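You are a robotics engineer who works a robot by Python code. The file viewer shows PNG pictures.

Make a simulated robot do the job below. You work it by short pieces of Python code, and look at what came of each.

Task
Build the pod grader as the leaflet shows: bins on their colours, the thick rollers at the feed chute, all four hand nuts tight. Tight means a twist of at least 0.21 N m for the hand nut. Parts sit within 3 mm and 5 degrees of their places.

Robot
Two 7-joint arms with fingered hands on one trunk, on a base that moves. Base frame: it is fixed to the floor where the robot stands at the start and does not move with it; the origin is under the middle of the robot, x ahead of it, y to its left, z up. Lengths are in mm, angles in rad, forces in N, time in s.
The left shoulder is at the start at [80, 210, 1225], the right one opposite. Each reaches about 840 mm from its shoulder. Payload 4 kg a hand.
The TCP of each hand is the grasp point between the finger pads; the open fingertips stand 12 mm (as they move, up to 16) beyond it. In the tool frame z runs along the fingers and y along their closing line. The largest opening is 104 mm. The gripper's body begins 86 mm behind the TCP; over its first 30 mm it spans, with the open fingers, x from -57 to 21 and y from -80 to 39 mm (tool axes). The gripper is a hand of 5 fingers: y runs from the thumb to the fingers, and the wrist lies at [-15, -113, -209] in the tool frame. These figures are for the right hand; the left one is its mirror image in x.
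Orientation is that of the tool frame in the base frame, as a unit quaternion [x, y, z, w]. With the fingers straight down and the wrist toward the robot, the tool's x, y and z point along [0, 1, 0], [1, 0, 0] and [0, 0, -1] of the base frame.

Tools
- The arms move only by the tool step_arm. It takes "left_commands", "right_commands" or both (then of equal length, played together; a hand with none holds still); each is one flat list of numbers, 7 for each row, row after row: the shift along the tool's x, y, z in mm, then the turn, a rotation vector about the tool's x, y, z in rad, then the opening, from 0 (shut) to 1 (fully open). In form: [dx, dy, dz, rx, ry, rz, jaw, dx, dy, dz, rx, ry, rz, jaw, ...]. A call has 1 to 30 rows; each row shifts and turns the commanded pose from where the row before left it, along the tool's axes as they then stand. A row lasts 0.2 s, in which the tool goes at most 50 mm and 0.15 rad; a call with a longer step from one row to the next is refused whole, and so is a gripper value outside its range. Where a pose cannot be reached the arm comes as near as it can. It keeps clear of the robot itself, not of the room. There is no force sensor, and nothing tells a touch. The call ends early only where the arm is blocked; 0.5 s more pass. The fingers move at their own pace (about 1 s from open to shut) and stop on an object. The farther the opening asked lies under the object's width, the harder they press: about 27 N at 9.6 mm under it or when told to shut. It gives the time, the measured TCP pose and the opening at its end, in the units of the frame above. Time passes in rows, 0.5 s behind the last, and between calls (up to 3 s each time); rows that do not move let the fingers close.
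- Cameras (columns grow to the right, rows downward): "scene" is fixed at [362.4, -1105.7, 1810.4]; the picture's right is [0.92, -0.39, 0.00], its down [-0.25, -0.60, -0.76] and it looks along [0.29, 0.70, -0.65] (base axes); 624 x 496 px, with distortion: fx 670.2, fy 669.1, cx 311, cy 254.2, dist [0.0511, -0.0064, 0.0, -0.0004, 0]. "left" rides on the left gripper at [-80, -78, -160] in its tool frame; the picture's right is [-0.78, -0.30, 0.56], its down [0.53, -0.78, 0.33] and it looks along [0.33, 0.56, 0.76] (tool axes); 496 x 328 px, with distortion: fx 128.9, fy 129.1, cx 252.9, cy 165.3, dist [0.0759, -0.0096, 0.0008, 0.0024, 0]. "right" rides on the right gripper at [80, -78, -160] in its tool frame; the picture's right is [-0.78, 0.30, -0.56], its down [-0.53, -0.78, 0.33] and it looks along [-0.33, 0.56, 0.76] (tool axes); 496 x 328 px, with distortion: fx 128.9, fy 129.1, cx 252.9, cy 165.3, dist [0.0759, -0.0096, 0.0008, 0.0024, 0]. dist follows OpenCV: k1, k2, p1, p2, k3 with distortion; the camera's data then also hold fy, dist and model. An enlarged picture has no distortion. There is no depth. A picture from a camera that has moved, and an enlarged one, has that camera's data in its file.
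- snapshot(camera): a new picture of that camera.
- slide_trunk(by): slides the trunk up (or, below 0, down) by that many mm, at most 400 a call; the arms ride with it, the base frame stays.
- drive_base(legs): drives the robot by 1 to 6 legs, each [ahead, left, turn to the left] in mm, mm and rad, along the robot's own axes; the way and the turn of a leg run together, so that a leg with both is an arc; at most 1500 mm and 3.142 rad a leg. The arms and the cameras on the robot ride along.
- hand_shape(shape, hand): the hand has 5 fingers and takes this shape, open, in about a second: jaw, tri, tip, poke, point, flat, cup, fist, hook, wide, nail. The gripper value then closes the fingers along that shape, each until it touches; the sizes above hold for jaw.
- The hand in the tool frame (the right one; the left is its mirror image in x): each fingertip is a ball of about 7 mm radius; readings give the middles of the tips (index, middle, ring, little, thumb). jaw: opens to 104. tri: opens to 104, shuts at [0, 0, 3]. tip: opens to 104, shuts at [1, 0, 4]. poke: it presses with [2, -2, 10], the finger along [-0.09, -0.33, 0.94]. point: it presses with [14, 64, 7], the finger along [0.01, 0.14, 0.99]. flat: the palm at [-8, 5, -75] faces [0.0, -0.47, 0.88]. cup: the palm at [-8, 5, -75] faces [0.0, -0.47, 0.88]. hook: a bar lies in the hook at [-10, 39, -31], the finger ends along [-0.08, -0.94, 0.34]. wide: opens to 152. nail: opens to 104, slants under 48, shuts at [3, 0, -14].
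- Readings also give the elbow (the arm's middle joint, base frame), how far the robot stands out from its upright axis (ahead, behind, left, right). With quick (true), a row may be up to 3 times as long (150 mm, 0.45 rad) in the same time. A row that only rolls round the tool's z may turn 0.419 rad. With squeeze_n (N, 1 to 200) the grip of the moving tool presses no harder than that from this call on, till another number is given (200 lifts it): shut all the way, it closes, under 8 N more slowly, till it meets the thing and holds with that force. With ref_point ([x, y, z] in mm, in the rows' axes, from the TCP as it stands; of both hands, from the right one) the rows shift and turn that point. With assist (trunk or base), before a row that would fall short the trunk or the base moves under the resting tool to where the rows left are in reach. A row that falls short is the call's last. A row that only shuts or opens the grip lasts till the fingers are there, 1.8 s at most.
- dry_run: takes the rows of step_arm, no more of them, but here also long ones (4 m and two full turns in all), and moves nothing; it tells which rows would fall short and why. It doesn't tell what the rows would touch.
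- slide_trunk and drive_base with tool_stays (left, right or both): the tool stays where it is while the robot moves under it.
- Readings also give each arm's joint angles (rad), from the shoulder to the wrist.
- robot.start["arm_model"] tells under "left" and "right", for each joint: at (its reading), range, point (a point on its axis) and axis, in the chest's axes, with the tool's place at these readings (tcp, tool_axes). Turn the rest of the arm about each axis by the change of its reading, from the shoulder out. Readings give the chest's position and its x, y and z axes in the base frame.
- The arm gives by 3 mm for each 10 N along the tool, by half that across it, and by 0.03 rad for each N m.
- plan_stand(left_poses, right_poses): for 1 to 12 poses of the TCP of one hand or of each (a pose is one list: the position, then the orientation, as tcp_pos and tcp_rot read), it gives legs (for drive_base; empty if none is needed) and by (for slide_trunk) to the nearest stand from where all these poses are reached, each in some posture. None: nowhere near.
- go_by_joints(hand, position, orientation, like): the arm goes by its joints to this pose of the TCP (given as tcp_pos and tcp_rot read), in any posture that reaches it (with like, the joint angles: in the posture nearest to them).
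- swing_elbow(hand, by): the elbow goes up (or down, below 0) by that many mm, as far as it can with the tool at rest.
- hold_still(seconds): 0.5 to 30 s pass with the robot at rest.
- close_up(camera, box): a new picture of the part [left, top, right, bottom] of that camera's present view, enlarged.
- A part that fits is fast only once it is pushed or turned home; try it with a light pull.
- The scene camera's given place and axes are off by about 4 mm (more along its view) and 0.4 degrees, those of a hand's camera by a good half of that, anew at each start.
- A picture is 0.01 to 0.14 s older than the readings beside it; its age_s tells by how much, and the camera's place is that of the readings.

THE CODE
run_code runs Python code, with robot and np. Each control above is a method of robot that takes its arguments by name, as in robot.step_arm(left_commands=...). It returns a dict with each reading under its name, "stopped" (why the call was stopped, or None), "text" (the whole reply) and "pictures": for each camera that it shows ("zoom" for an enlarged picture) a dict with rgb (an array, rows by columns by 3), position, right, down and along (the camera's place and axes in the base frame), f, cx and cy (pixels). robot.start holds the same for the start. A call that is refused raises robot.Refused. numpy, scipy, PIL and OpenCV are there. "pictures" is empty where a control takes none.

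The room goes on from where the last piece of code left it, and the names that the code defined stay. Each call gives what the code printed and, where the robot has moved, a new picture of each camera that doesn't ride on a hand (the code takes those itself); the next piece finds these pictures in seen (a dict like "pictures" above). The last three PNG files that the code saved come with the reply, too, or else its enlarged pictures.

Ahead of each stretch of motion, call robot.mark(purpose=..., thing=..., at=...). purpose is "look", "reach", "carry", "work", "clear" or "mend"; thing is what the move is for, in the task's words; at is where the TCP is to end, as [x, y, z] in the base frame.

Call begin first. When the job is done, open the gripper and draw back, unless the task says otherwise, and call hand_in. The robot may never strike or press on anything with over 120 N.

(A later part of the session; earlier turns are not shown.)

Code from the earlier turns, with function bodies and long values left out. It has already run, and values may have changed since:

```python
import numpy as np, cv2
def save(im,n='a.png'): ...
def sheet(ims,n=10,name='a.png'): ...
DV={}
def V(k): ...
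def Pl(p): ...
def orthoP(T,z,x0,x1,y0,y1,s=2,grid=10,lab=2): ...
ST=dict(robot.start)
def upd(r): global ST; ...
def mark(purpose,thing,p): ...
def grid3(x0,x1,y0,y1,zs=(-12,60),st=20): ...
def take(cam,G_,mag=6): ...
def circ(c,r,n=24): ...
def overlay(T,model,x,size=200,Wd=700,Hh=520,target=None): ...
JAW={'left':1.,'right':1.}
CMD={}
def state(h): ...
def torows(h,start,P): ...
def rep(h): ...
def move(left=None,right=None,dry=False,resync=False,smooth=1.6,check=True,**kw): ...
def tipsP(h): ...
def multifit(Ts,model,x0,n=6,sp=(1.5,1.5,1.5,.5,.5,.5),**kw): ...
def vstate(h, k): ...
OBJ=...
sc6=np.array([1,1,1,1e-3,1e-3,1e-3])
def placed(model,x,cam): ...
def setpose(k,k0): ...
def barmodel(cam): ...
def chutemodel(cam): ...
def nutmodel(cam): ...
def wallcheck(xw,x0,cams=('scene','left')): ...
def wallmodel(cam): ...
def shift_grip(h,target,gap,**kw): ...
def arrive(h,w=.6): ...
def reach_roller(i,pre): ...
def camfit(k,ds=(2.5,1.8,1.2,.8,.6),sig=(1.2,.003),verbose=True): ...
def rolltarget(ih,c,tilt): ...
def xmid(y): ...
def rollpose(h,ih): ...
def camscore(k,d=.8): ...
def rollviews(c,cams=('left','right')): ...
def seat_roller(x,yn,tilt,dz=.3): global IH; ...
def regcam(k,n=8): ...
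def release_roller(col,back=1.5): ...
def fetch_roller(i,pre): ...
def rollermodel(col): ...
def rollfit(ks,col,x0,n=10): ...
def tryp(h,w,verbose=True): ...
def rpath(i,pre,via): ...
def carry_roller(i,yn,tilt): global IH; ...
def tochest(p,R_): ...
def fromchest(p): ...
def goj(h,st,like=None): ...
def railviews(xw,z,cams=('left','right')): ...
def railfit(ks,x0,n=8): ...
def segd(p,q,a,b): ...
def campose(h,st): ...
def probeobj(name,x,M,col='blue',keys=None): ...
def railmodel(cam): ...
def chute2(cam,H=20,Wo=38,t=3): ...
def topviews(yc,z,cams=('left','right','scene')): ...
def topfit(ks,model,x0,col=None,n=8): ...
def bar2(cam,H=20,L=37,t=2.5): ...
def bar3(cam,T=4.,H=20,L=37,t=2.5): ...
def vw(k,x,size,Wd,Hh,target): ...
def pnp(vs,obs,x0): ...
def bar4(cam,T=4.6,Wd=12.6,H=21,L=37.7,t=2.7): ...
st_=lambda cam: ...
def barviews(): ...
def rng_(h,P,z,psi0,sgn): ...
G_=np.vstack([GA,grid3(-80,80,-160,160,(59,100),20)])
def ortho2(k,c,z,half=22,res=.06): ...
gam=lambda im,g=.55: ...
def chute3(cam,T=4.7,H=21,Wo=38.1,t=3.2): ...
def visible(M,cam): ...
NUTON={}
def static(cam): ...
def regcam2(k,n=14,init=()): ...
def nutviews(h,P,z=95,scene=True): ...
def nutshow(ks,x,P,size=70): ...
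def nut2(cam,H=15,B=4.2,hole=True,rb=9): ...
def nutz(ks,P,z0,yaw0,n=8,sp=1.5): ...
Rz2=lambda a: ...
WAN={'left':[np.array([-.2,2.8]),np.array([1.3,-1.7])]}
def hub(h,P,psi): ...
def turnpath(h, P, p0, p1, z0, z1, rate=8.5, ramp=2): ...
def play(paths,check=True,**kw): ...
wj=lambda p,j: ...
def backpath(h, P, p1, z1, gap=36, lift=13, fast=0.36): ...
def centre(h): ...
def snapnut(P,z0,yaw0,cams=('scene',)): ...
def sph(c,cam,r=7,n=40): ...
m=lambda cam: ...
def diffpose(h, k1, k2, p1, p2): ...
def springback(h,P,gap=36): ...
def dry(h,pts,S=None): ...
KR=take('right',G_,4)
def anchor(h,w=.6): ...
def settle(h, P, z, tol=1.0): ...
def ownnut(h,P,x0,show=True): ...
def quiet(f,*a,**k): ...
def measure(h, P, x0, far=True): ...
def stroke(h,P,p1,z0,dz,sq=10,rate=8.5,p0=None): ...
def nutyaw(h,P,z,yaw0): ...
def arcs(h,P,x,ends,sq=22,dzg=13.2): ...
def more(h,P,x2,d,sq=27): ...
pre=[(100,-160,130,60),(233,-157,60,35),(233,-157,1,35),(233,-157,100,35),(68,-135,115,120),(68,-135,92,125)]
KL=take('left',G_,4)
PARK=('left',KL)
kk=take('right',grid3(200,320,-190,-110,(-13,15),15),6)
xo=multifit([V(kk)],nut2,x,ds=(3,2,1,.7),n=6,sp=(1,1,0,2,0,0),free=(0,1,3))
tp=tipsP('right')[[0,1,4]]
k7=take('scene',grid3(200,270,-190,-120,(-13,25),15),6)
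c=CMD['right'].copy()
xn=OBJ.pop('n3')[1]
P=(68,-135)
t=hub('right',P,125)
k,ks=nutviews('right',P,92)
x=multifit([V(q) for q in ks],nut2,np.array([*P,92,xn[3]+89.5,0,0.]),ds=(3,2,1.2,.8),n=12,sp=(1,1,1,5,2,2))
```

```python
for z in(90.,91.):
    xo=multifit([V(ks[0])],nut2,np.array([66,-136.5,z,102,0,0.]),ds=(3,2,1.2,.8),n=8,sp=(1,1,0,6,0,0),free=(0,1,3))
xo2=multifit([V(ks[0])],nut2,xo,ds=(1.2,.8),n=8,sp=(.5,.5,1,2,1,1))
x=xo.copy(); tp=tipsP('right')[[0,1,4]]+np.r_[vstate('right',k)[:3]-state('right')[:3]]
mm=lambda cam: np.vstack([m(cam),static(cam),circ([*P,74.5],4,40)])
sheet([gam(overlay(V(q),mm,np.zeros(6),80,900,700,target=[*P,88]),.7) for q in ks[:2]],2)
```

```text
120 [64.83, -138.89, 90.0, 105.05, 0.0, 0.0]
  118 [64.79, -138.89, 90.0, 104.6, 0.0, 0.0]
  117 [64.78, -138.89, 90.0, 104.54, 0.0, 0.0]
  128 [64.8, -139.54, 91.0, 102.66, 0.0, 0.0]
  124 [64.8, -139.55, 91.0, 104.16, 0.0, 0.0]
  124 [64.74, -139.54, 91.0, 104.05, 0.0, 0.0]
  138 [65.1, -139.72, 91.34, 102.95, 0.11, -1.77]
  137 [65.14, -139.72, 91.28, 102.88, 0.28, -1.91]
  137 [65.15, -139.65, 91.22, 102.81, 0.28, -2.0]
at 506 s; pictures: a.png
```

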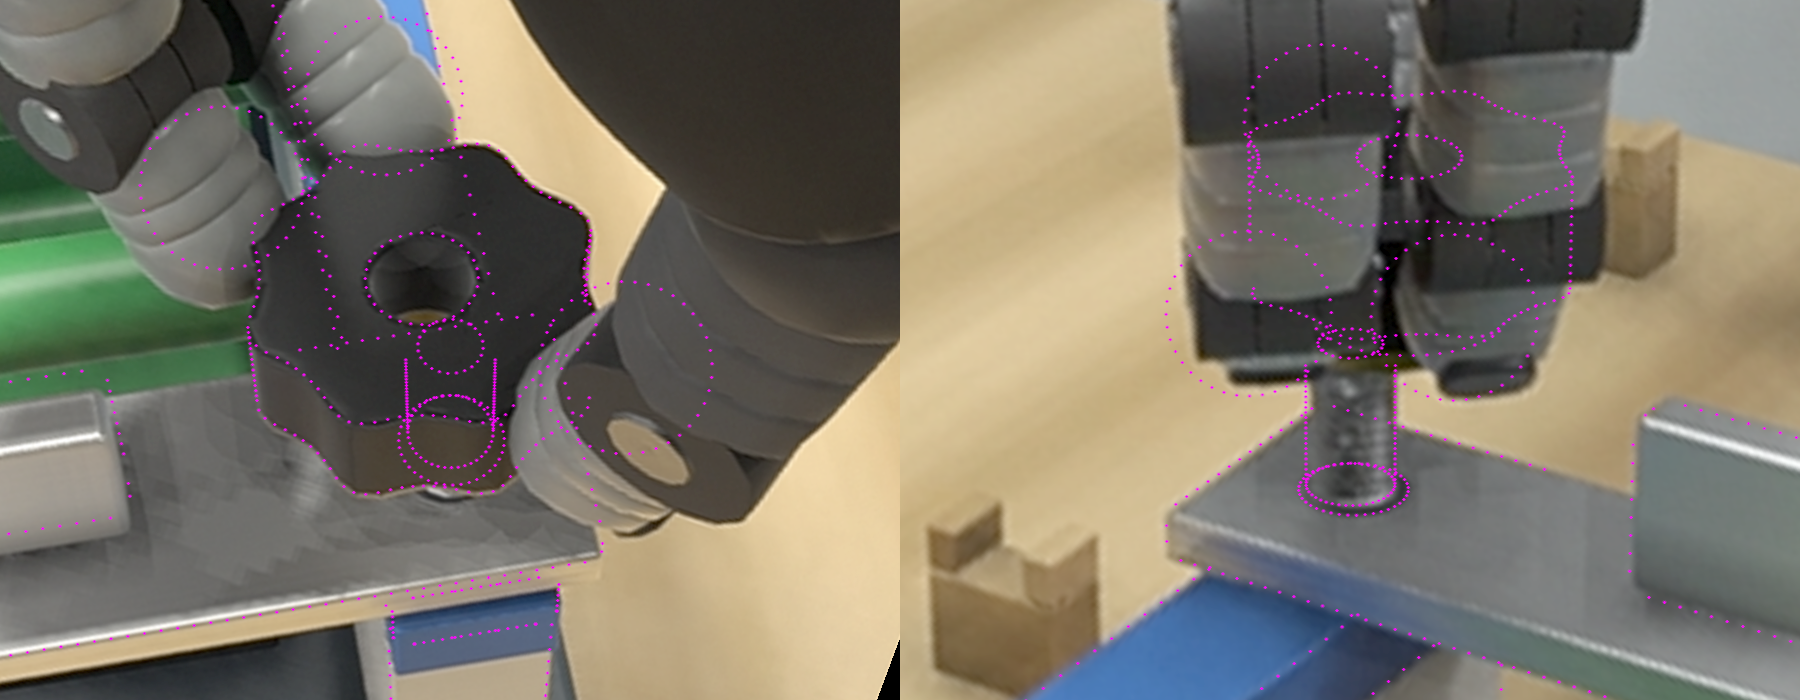

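```python
def regcam3(k,n=24,sp=(2.,.005),init=()):
    rng=np.random.default_rng(2); res=[]; inits=[np.zeros(6)]+([DV[k].copy()] if k in DV else [])+list(init)
    for i in range(n):
        t=rng.normal(size=3)*sp[0]*(i>=len(inits)); w=rng.normal(size=3)*sp[1]*(i>=len(inits))
        base=inits[i] if i<len(inits) else (max(res,key=lambda a:a[0])[1] if i%2 else inits[i//2%len(inits)])
        DV[k]=base+np.r_[t-np.cross(w,[0,0,190]),w]; camfit(k,ds=(3,2,1.4,1,.7),sig=(2.5,.006),verbose=False); res.append((camscore(k),DV[k].copy()))
    res.sort(key=lambda a:-a[0]); DV[k]=res[0][1]
    for s_,d in res[:6]: print('  ',int(s_),np.round(d/sc6,1).tolist())
regcam3(k,init=[DV[KR],DV[KR]*.5]); setpose(ks[0],k)
xo=multifit([V(ks[0])],nut2,np.array([66,-137.5,91,102,0,0.]),ds=(3,2,1.2,.8),n=8,sp=(1,1,0,6,0,0),free=(0,1,3)); x=xo.copy(); tp=tipsP('right')[[0,1,4]]
sheet([gam(overlay(V(q),mm,np.zeros(6),80,900,700,target=[*P,88]),.7) for q in ks[:2]]+[overlay(V(k),static,np.zeros(6),300,900,700,target=[10,-80,60]),overlay(V(k),static,np.zeros(6),300,900,700,target=[0,80,60])],2)
```

```text
960 [2.8, -1.2, 3.8, -3.0, 6.5, 0.7]
   959 [2.8, -1.2, 3.8, -3.0, 6.5, 0.7]
   958 [2.8, -1.2, 3.8, -3.0, 6.6, 0.7]
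   958 [2.8, -1.2, 3.8, -3.0, 6.6, 0.7]
   958 [2.8, -1.2, 3.8, -3.0, 6.6, 0.7]
   958 [2.8, -1.2, 3.8, -2.9, 6.6, 0.7]
  125 [65.24, -136.43, 91.0, 104.47, 0.0, 0.0]
  124 [65.35, -136.44, 91.0, 104.42, 0.0, 0.0]
  124 [65.26, -136.43, 91.0, 104.53, 0.0, 0.0]
at 506 s; pictures: a.png
```

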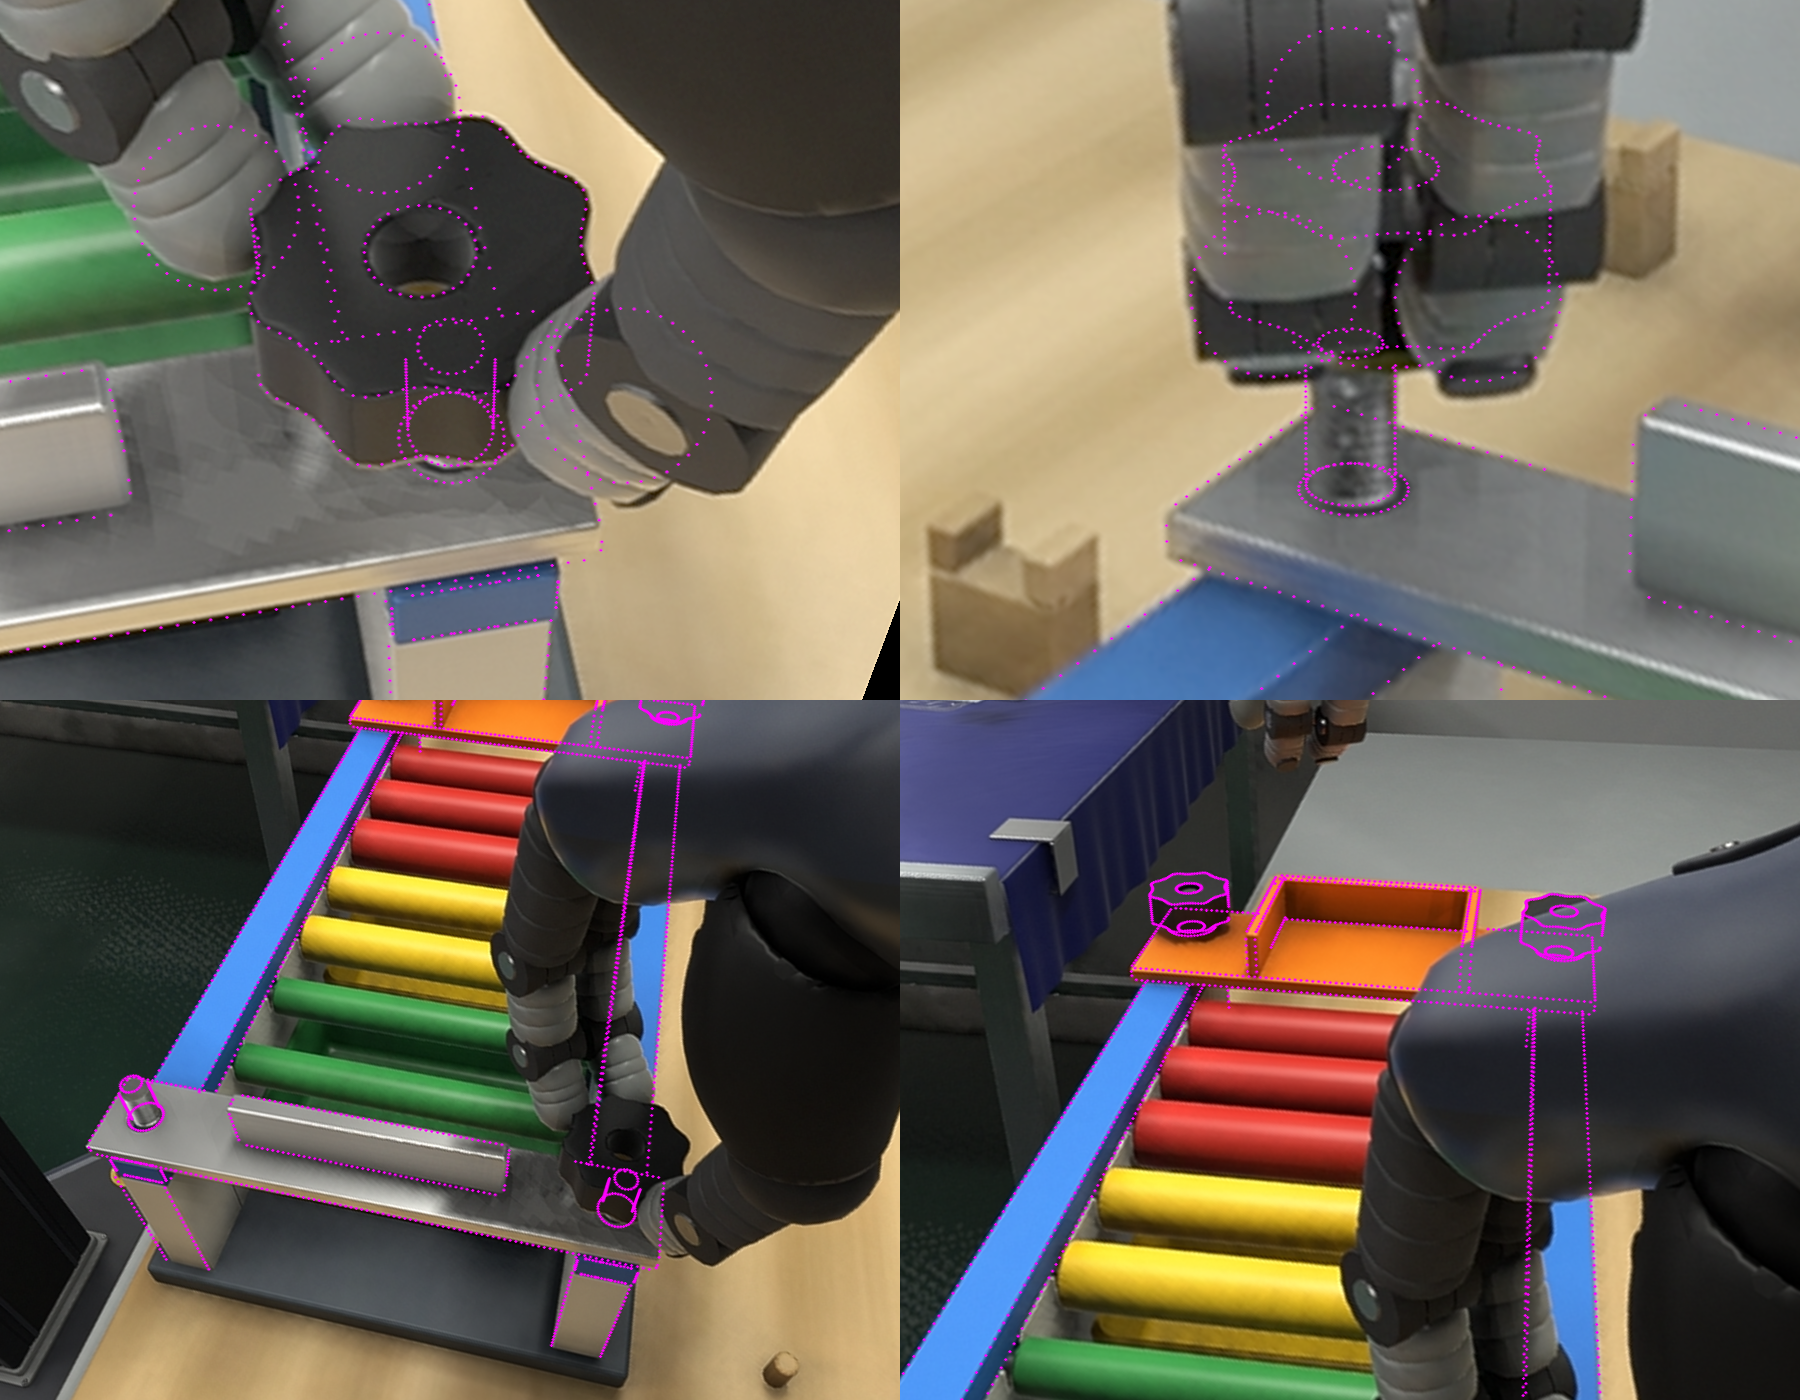

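```python
WAN['right']=[np.array([.3,-.1]),np.array([1.5,2.1])]
DVR=DV[k].copy()
def nutviews(h,P,z=95,scene=True):
    Gn=grid3(P[0]-30,P[0]+30,P[1]-30,P[1]+30,(70,z,z+25),10)
    k=take(h,np.vstack([G_,Gn]),4); regcam2(k,init=[DVR,DV[KR],DV[KR]*.5] if h=='right' else ()); a=take(h,Gn,6); setpose(a,k); ks=[a]
    b=take(PARK[0],Gn,6); setpose(b,PARK[1]); ks.append(b)
    if scene: ks.append(take('scene',Gn,6))
    return k,ks
c=CMD['right'].copy()
move(right=[(c[0]+2.6,c[1]+1.3,c[2]-1.2,c[3],0,0,None,2,.04)],smooth=.8)
k,ks=nutviews('right',P,90,False)
x=multifit([V(ks[0])],nut2,np.array([68,-135,89.7,104,0,0.]),ds=(3,2,1.2,.8),n=8,sp=(1,1,0,6,0,0),free=(0,1,3)); tp=tipsP('right')[[0,1,4]]
sheet([gam(overlay(V(q),mm,np.zeros(6),80,900,700,target=[*P,88]),.7) for q in ks[:2]],2)
```

```text
t 506.8 3 rows
right at [70.41, -135.85, 105.04, 125.03, -0.13, 0.3] gap 23.0 elbow [-105.5 -385.1  341.9] q [0.625, 1.206, -1.531, 1.131, 1.864, -1.532, -1.71]
   err [0.11, -0.95, -0.26, 0.03, -0.13, 0.3]
R381 scores [945, 942, 941, 941, 843, 785, 648] dv [0.2, -0.8, 3.5, -2.0, 6.5, -1.1]
  123 [67.02, -135.51, 89.7, 104.44, 0.0, 0.0]
  123 [67.0, -135.51, 89.7, 104.43, 0.0, 0.0]
  122 [67.01, -135.5, 89.7, 104.45, 0.0, 0.0]
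at 507 s; pictures: scene, a.png
```

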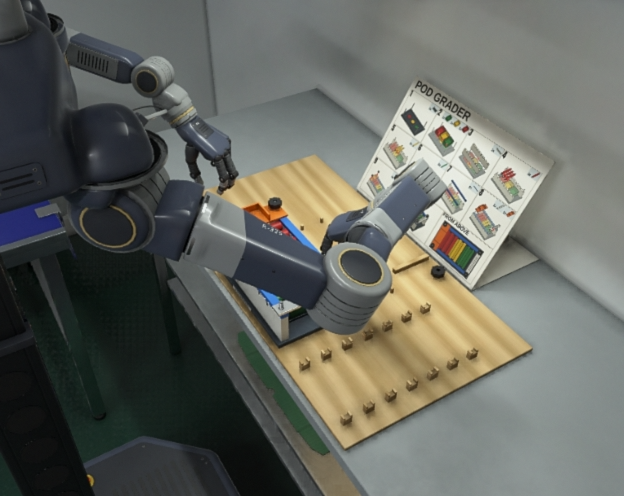

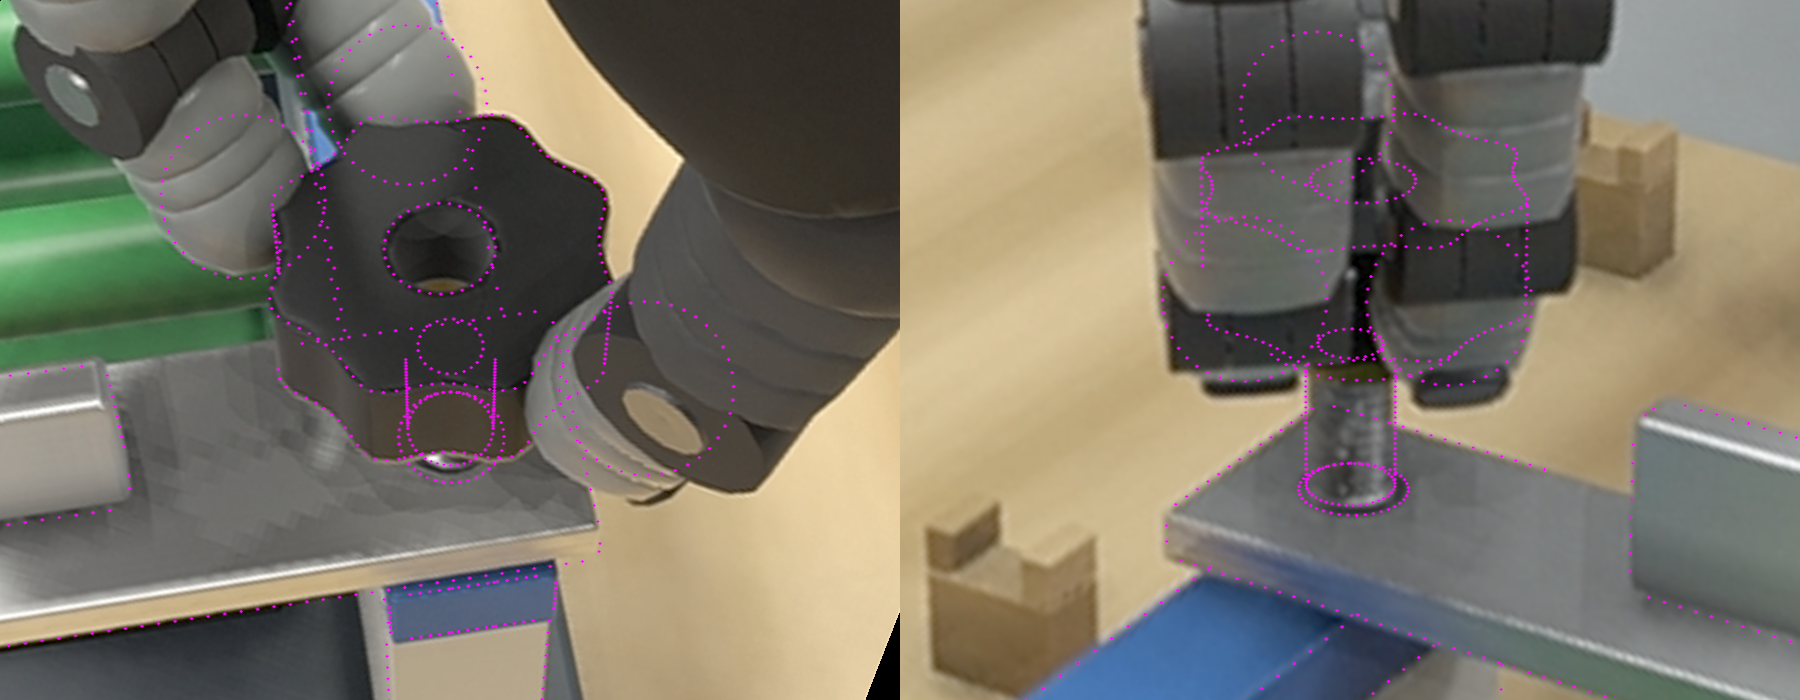

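```python
c=CMD['right'].copy()
move(right=[(c[0]+.7,c[1]+.6,c[2]-.6,c[3],0,0,None,2,.04),(c[0]+.7,c[1]+.6,c[2]-11,c[3],0,0,None,2.5,.04)],smooth=.8)
k,ks=nutviews('right',P,81,False); print(centre('right'))
x=multifit([V(ks[0])],nut2,np.array([68,-135,80.3,104,0,0.]),ds=(3,2,1.2,.8),n=8,sp=(1,1,0,6,0,0),free=(0,1,3)); tp=tipsP('right')[[0,1,4]]
sheet([gam(overlay(V(q),mm,np.zeros(6),80,900,700,target=[*P,88]),.7) for q in ks[:2]],2)
```

```text
t 508.3 6 rows
right at [71.62, -135.82, 94.34, 124.88, 0.08, 0.21] gap 23.1 elbow [-103.3 -383.7  338.4] q [0.618, 1.189, -1.534, 1.11, 1.852, -1.522, -1.728]
   err [0.62, -1.52, 0.04, -0.12, 0.08, 0.21]
R384 scores [989, 987, 986, 977, 845, 814, 800, 780] dv [2.0, -0.6, 3.3, -0.7, 9.1, 0.0]
(array([1.8, 0.5]), np.float64(19.50640632696782))
  117 [68.15, -135.39, 80.3, 102.31, 0.0, 0.0]
  117 [68.18, -135.27, 80.3, 105.12, 0.0, 0.0]
  117 [68.18, -135.27, 80.3, 105.11, 0.0, 0.0]
at 508 s; pictures: scene, a.png
```

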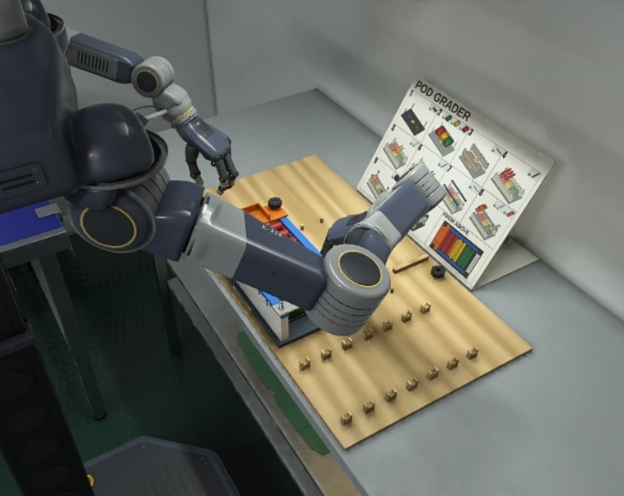

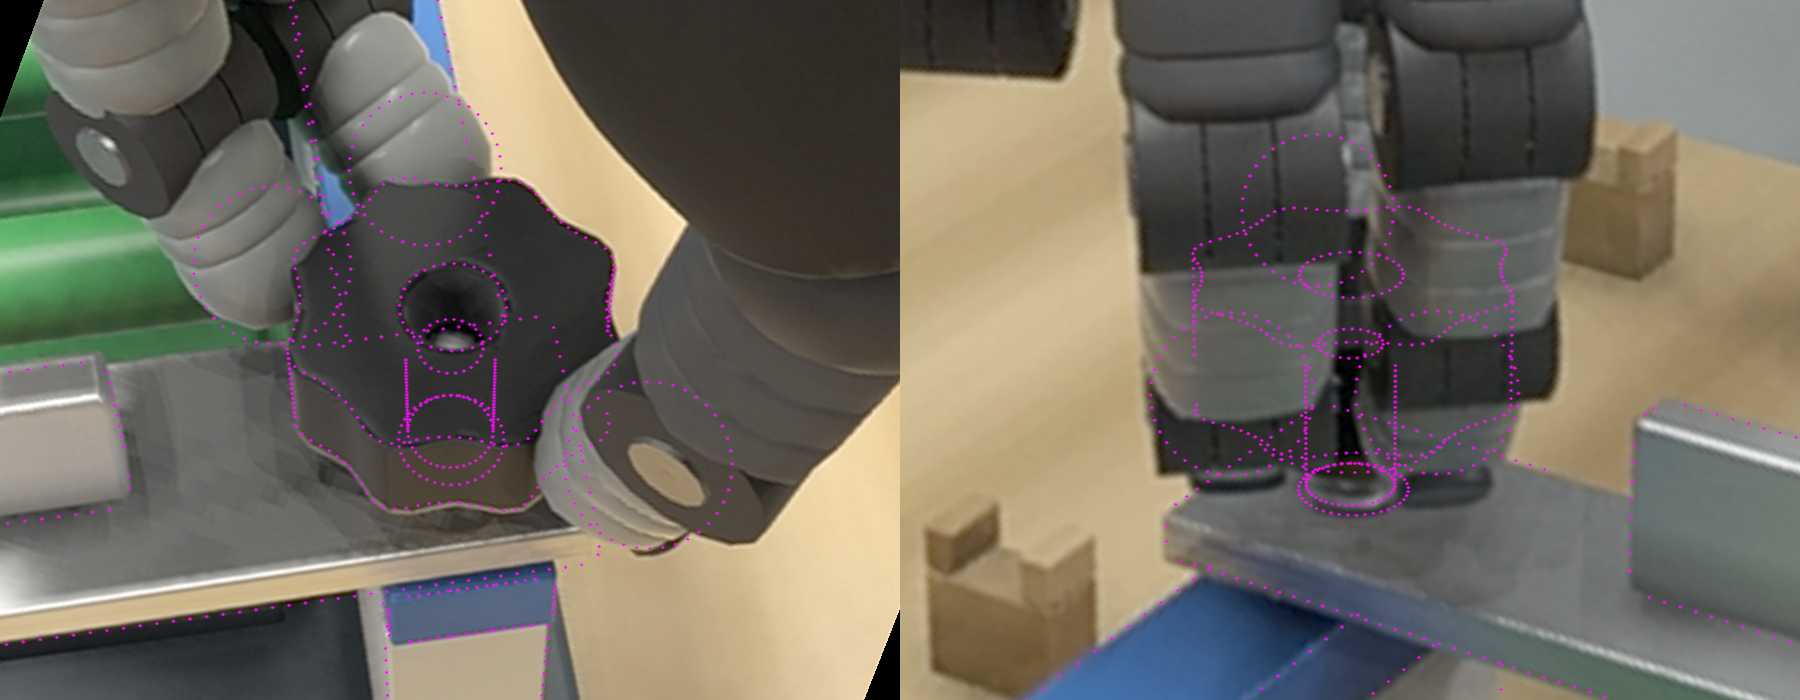

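```python
WAN['right'][0]=np.array([-.1,-.4])
mark('work','hand nut',[68,-135,92])
def first(h,P,p1,dz):
    s=CMD[h].copy(); pp=wj(turnpath(h,P,s[3],p1,s[2],s[2]+dz),0); off=s[:2]-hub(h,P,s[3]); u=np.clip(np.abs(pp[:,3]-s[3])/90,0,1); pp[:,:2]+=off*(1-.6*u)[:,None]
    play({h:pp}); print('   centre',centre(h))
first('right',P,-112,-1.9)
k,ks=nutviews('right',P,81,True)
x=nutz(ks[1:2],P,79.6,104-233); xo=multifit([V(ks[0])],nut2,x,ds=(3,2,1.2,.8),n=8,sp=(1,1,0,6,0,0),free=(0,1,3)); nutshow(ks,x,P)
```

```text
t 514.7 29 rows
right at [66.27, -133.73, 93.04, -111.97, 0.2, 0.25] gap 22.5 elbow [ -44.1 -285.2  361.8] q [0.211, 1.272, -1.695, 1.192, 1.222, -1.99, 2.972]
   err [-0.57, -1.43, 0.64, 0.03, 0.2, 0.25]
   tips [[8.3, 20.2, 2.8], [-9.8, 15.8, 3.0], [0.1, -16.5, 3.6]]
   centre (array([3.1, 2.1]), np.float64(18.835169167917048))
R387 scores [354, 352, 352, 351, 328, 260] dv [0.3, 0.1, 4.2, 0.9, 10.2, -2.7]
  118 [68.0, -135.0, 79.88, -127.13, 0.0, 0.0]
  118 [68.0, -135.0, 79.88, -127.3, 0.0, 0.0]
  117 [68.0, -135.0, 79.89, -127.23, 0.0, 0.0]
  136 [69.05, -137.98, 79.88, -128.93, 0.0, 0.0]
  136 [69.05, -137.95, 79.88, -129.05, 0.0, 0.0]
  135 [69.03, -137.93, 79.88, -128.47, 0.0, 0.0]
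at 515 s; pictures: scene, a.png
```

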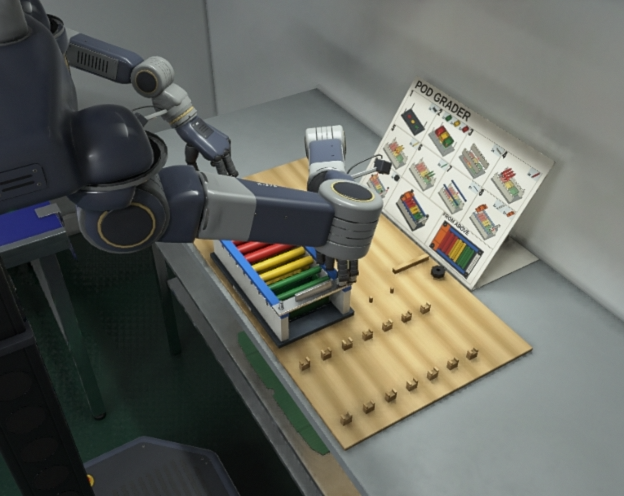

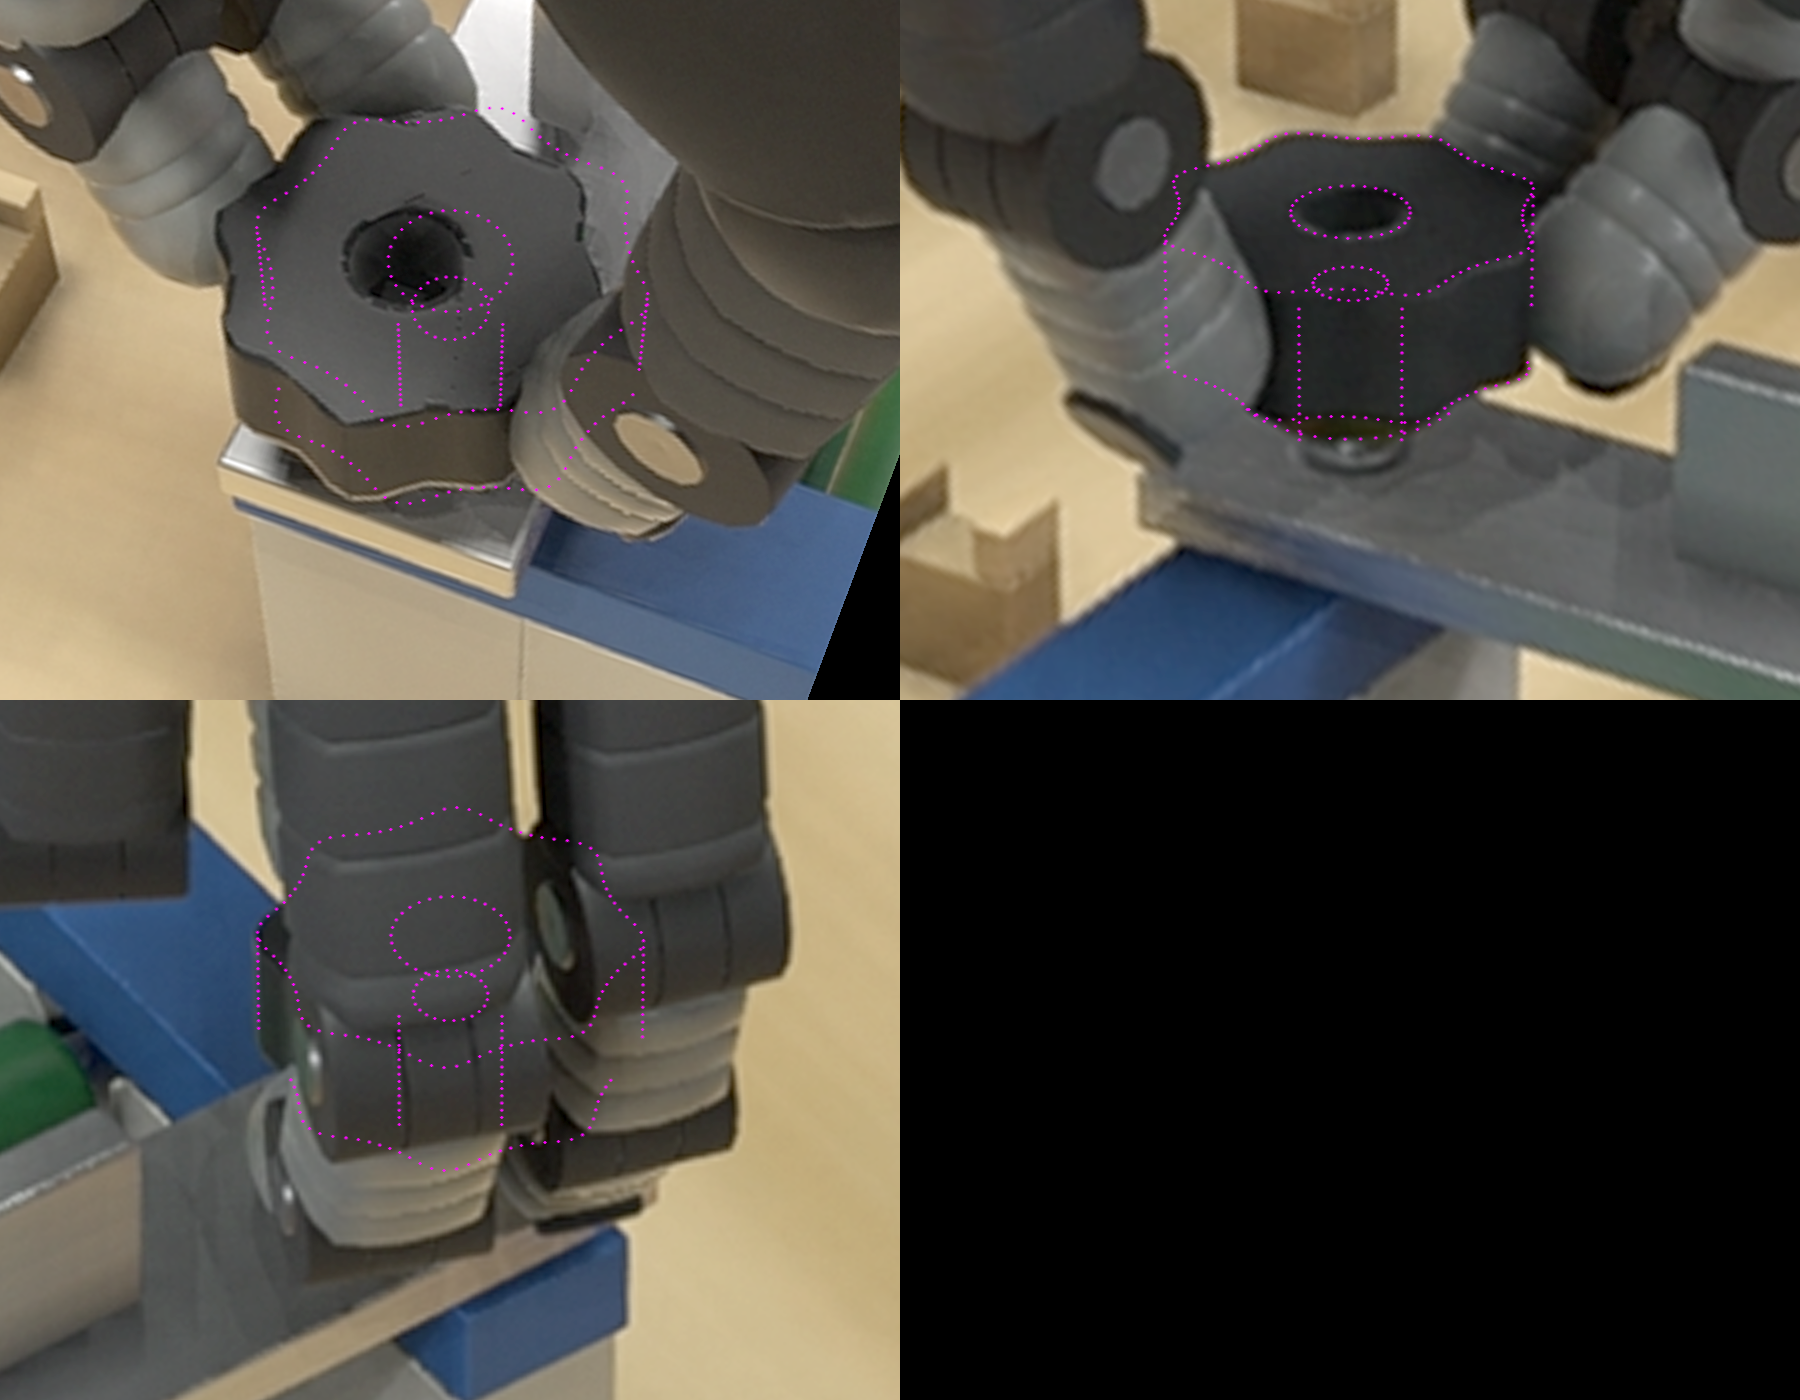

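```python
WAN['right']=[np.array([.0,-.8]),np.array([1.3,1.2])]
def farnut(P,z0,yaw0):
    Gn=grid3(P[0]-30,P[0]+30,P[1]-30,P[1]+30,(70,z0,z0+25),10); b=take(PARK[0],Gn,6); setpose(b,PARK[1])
    x,_=quiet(nutz,[b],P,z0,yaw0,n=8,sp=.5); x[3]=yaw0+(x[3]-yaw0+22.5)%45-22.5; return x,b
ims=[]; x=np.array([*P,79.88,-128,0,0])
for i in range(4):
    quiet(play,{'right':backpath('right',P,124,x[2]+14.2,gap=34)}); print('back',np.round(anchor('right',.6),1))
    e=stroke('right',P,-108,x[2]+14.2,-.8)
    z_=x[2]; x,b=farnut(P,z_-.8,x[3]-226); print('NUT',x); ims.append(gam(overlay(V(b),nut2,x,70,600,470,target=[*P,84]),.7))
    if np.abs(e[:3]).max()>4 or centre('right')[1]<17 or abs(z_-x[2]-.8)>.5: break
sheet(ims,2)
```

```text
Traceback (most recent call last):
  File "code172", line 7, in <module>
    quiet(play,{'right':backpath('right',P,124,x[2]+14.2,gap=34)}); print('back',np.round(anchor('right',.6),1))
    ~~~~~^^^^^^^^^^^^^^^^^^^^^^^^^^^^^^^^^^^^^^^^^^^^^^^^^^^^^^^^^
  File "code157", line 4, in quiet
    with contextlib.redirect_stdout(b): r=f(*a,**k)
                                          ~^^^^^^^^
  File "code138", line 18, in play
    if 'every row is in reach' not in d['text']: print(d['text']); raise RuntimeError('not in reach')
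                                                                   ^^^^^^^^^^^^^^^^^^^^^^^^^^^^^^^^^^
RuntimeError: not in reach
at 515 s; pictures: scene
```

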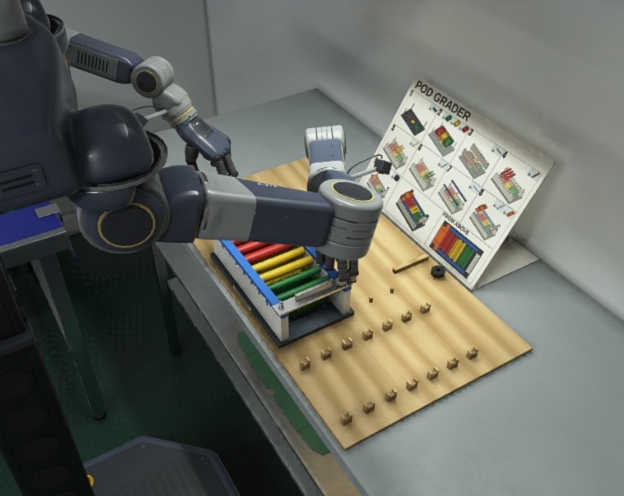

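```python
bp=backpath('right',P,124,x[2]+14.2,gap=34)
d=robot.dry_run(right_commands=torows('right',CMD['right'],bp)); print(d['text']); print(np.round(bp,1))
```

```text
right hand would fall short: row 11 (row 11: the arm would meet the robot's body; short by 0.0 mm and 0.07 rad; another posture of the arm reaches the last pose; with assist the robot looks for a place from which the rows are in reach)
right fingertips at the last pose, as now bent (base frame): [[759.0, -273.0, 963.0], [775.0, -264.0, 962.0], [800.0, -268.0, 1031.0], [809.0, -261.0, 1037.0], [790.0, -295.0, 963.0]]
[[  66.8 -132.3   92.4 -112.     0.     0.     0.3]
 [  66.8 -132.3   99.7 -109.     0.     0.     0.3]
 [  68.3 -133.4  107.1 -100.6    0.     0.     0.3]
 [  68.3 -133.4  107.1  -87.7    0.     0.     0.3]
 [  68.3 -133.4  107.1  -69.3    0.     0.     0.3]
 [  68.3 -133.4  107.1  -50.9    0.     0.     0.3]
 [  68.3 -133.4  107.1  -32.5    0.     0.     0.3]
 [  68.3 -133.4  107.1  -14.1    0.     0.     0.3]
 [  68.3 -133.4  107.1    4.3    0.     0.     0.3]
 [  68.3 -133.4  107.1   22.6    0.     0.     0.3]
 [  68.3 -133.4  107.1   41.     0.     0.     0.3]
 [  68.3 -133.4  107.1   59.4    0.     0.     0.3]
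 [  68.3 -133.4  107.1   77.8    0.     0.     0.3]
 [  68.3 -133.4  107.1   96.2    0.     0.     0.3]
 [  68.3 -133.4  107.1  109.1    0.     0.     0.3]
 [  69.7 -134.6  105.1  117.5    0.     0.     0.3]
 [  69.7 -134.6   99.3  122.5    0.     0.     0.3]
 [  69.7 -134.6   94.1  124.     0.     0.     0.3]
 [  69.7 -134.6   94.1  124.     0.     0.     0.3]]
at 515 s; pictures: scene
```

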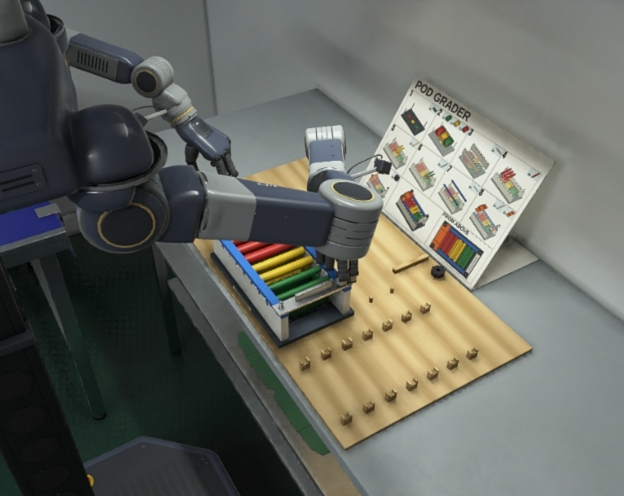

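```python
for fast in(.3,.25,.2,.16):
    for lift in(13,):
        bp=backpath('right',P,124,x[2]+14.2,gap=34,fast=fast,lift=lift)
        idx=np.unique(np.linspace(0,len(bp)-1,min(len(bp),30)).round().astype(int))
        d=robot.dry_run(right_commands=torows('right',CMD['right'],bp[idx])); print(fast,lift,len(bp),d['text'].split('\n')[0][:200])
```

```text
0.3 13 21 right hand would fall short: row 13 (row 13: the arm would meet the robot's body; short by 0.0 mm and 0.262 rad; another posture of the arm reaches the last pose; with assist the robot looks for a pla
0.25 13 23 every row is in reach
0.2 13 27 right hand would fall short: row 17 (row 17: the arm would meet the robot's body; short by 0.0 mm and 0.175 rad; another posture of the arm reaches the last pose; with assist the robot looks for a pla
0.16 13 31 every row is in reach
at 515 s; pictures: scene
```

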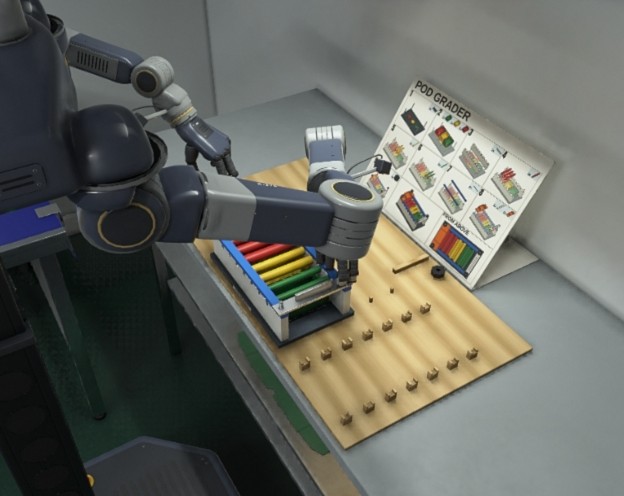

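```python
play({'right':backpath('right',P,124,x[2]+14.2,gap=34,fast=.25)}); print('back',np.round(anchor('right',.6),1)); print(ST['text'][:200])
for end in(-108,-95,-80):
    pp=turnpath('right',P,124,end,94,93.2,rate=17); bp=np.array([[*hub('right',P,a),107,a,0,0] for a in np.linspace(end,124,14)])
    d=robot.dry_run(right_commands=torows('right',CMD['right'],wj(np.vstack([pp,bp]),.3))); print(end,len(pp),d['text'].split('\n')[0][:200])
```

```text
t 518.7 23 rows
right at [67.77, -134.55, 105.74, 37.55, 0.02, -0.36] gap 34.0 elbow [-104.7 -397.2  538.3] q [0.684, 1.82, -2.377, 1.841, 0.578, -0.253, 1.347]
   err [-1.95, 0.06, 11.66, -86.45, 0.02, -0.36]
   tips [[7.8, 23.3, 4.4], [-8.5, 24.2, 3.9], [0.2, -24.7, 2.6]]
back [ -2.    0.1  11.7 -86.5   0.   -0.4]
time: 518.7
left_tcp_pos: [616.0, 28.9, 1009.6]
left_tcp_rot: [0.929, 0.37, -0.002, 0.0]
left_finger_gap: 38.2
left_shape: tri
left_fingertips: [[-8.8, 25.7, 2.9], [9.7, 26.5, 4.0], [24.9, -7.2, -56.3
-108 15 every row is in reach
-95 14 every row is in reach
-80 13 every row is in reach
at 519 s; pictures: scene
```

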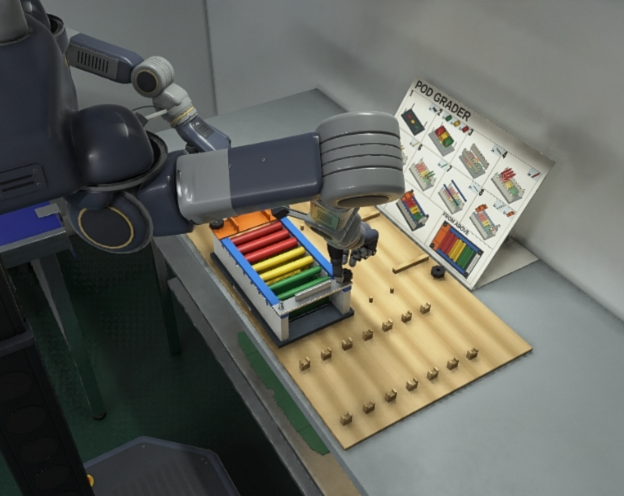

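```python
print([l for l in ST['text'].split('\n') if 'short' in l or 'stop' in l], ST.get('stopped'))
mark('mend','hand nut',[68,-135,106])
r=upd(robot.swing_elbow(hand='right',by=-330)); CMD['right']=state('right'); CMD['right'][4:]*=.5; JAW['right']=34/104; rep('right'); print([l for l in r['text'].split('\n') if not l.startswith(('left','right','chest','robot','stands'))])
```

```text
["right hand out of reach, approached as far as the arm can: row 14 (row 14: the arm would meet the robot's body; short by 0.0 mm and 0.14 rad)"] None
right at [67.84, -134.06, 105.84, 37.29, 0.09, -0.21] gap 34.0 elbow [-250.8 -365.9  204.8] q [1.061, 0.627, -1.389, 1.838, 0.73, -1.248, -0.126]
   err [0.0, 0.0, 0.0, 0.0, 0.04, -0.11]
['time: 521.3', 'trunk travel left (down, up): [-699.0, 141.0]']
at 521 s; pictures: scene
```

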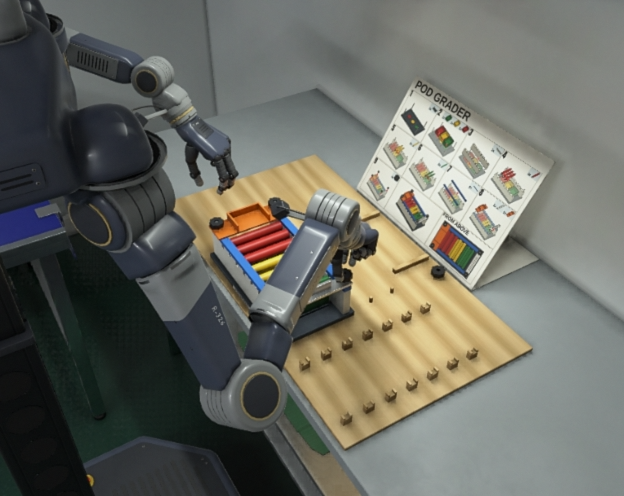

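```python
_play=play
def play(paths,check=True,**kw):
    _play(paths,check,**kw)
    if 'out of reach' in ST['text']: print([l for l in ST['text'].split('\n') if 'out of reach' in l]); raise RuntimeError('fell short')
mark('work','hand nut',[68,-135,94])
s=CMD['right'].copy(); j=34/104; z1=x[2]+14.2; e_=hub('right',P,124)
rows=[np.r_[s[:3],a,s[4],s[5],j] for a in np.linspace(s[3],109,6)[1:]]+[np.r_[e_,s[2]-2,117,0,0,j],np.r_[e_,z1+5,122.5,0,0,j],np.r_[e_,z1,124,0,0,j],np.r_[e_,z1,124,0,0,j]]
rows[0][3]=s[3]+9
try: play({'right':np.array(rows)})
except robot.Refused as ex: print('refused',ex); raise
print('back',np.round(anchor('right',.6),1))
e=stroke('right',P,-62,x[2]+14.2,-.65); print(Pl(ST['right_elbow']))
z_=x[2]; x,b=farnut(P,z_-.65,x[3]-180); print('NUT',x); save(gam(overlay(V(b),nut2,x,70,800,600,target=[*P,84]),.7))
```

```text
t 523.4 9 rows
right at [69.75, -134.84, 94.64, 124.05, 0.19, 0.17] gap 34.0 elbow [-121.2 -367.5  292.2] q [0.602, 1.03, -1.278, 1.126, 1.606, -1.663, -1.689]
   err [0.02, -0.23, 0.56, 0.05, 0.19, 0.17]
   tips [[7.8, 23.3, 4.4], [-8.5, 24.2, 3.9], [0.2, -24.7, 2.6]]
back [ 0.  -0.2  0.6  0.   0.2  0.2]
t 528.9 stroke end: err [-0.8 -2.7 -1.3 -0.3  0.4  0.1] centre [2.4 2.6] 19.1 thumb [-0.7, -16.2, 1.6] q [ 0.1  0.5 -0.8  1.6 -0.4 -2.   1.5]
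[-201.7 -231.3  177.9]
NUT [  68.  -135.    79.  -303.2    0.     0. ]
at 529 s; pictures: scene, a.png
```

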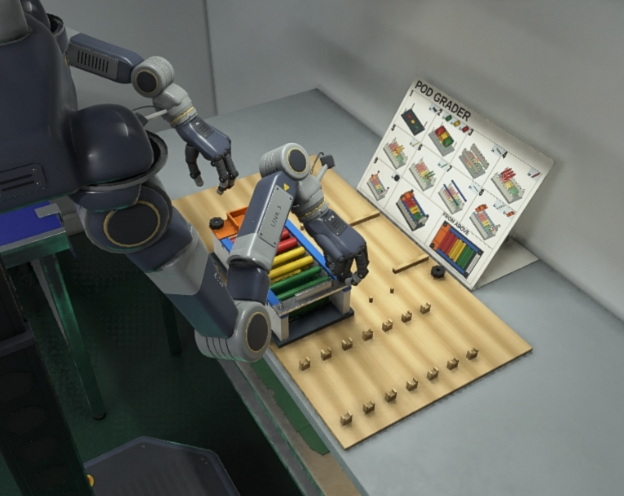

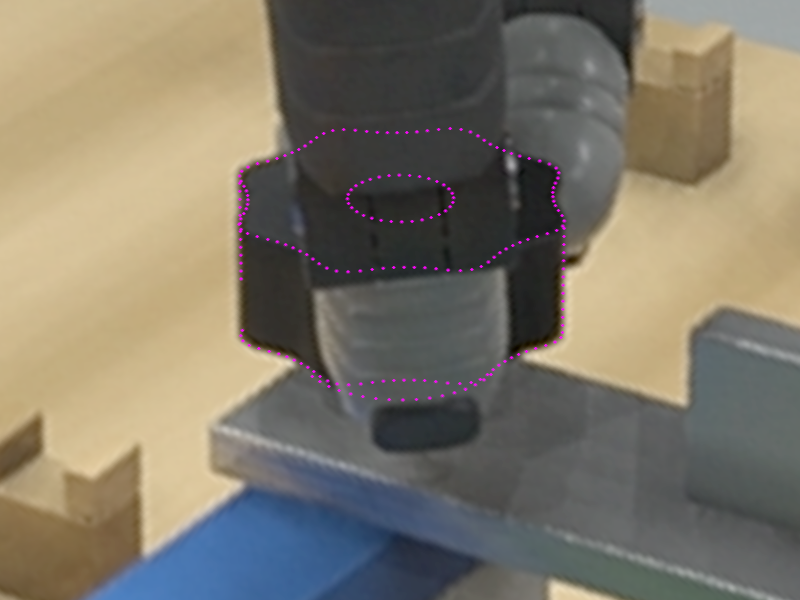

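```python
ims=[]
for i in range(4):
    _,txt=quiet(play,{'right':backpath('right',P,124,x[2]+14.0,gap=34,fast=.3)}); print('back',np.round(anchor('right',.6),1),Pl(ST['right_elbow']))
    e=stroke('right',P,-105,x[2]+14.0,-.8); print(Pl(ST['right_elbow']))
    z_=x[2]; x,b=farnut(P,z_-.8,x[3]-221); print('NUT',x); ims.append(gam(overlay(V(b),nut2,x,70,600,470,target=[*P,84]),.7))
    if np.abs(e[:3]).max()>4 or centre('right')[1]<17 or abs(z_-x[2]-.8)>.5 or Pl(ST['right_elbow'])[2]>320: break
sheet(ims,2)
```

```text
back [-0.2 -1.4 -0.4 -0.1 -0.1 -0.1] [-135.1 -314.9  241.6]
t 540.1 stroke end: err [-0.5 -1.3  0.8 -0.4  0.1  0. ] centre [2.  1.1] 19.5 thumb [1.0, -18.4, 2.7] q [-0.8  0.7  0.7  1.2 -1.1 -2.   1.8]
[-206.9  -60.6  215. ]
NUT [  68.  -135.    78.2 -520.9    0.     0. ]
back [-1.1 -1.   1.7  0.  -0.1  0.1] [-139.1 -281.3  222.1]
t 552.0 stroke end: err [-2.9 -2.5  1.2 -0.4  0.5  0.1] centre [ 3.5 -0.5] 18.7 thumb [0.0, -18.8, 3.3] q [-0.8  0.7  0.7  1.2 -1.1 -2.   1.8]
[-206.1  -62.3  211.6]
NUT [  68.  -135.    77.2 -748.6    0.     0. ]
back [-0.   1.5  0.5  0.2  0.2 -0.1] [-139.9 -278.   220.6]
t 564.3 stroke end: err [-2.  -3.   1.6 -0.4  0.2  0.4] centre [ 2.2 -0.6] 18.7 thumb [0.1, -19.2, 3.0] q [-0.8  0.7  0.7  1.2 -1.1 -2.   1.8]
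[-206.4  -62.6  213.4]
NUT [  68.  -135.    76.4 -972.8    0.     0. ]
back [ 0.  -0.1  1.5 -0.1 -0.3  0.2] [-143.9 -271.9  215.3]
t 576.6 stroke end: err [ 0.1 -2.7  0.8 -0.1 -0.2  0.2] centre [2.9 0.5] 18.8 thumb [0.8, -18.1, 2.6] q [-0.8  0.7  0.7  1.2 -1.1 -2.   1.8]
[-208.   -61.6  214.4]
NUT [   68.   -135.     75.8 -1196.5     0.      0. ]
at 577 s; pictures: scene, a.png
```

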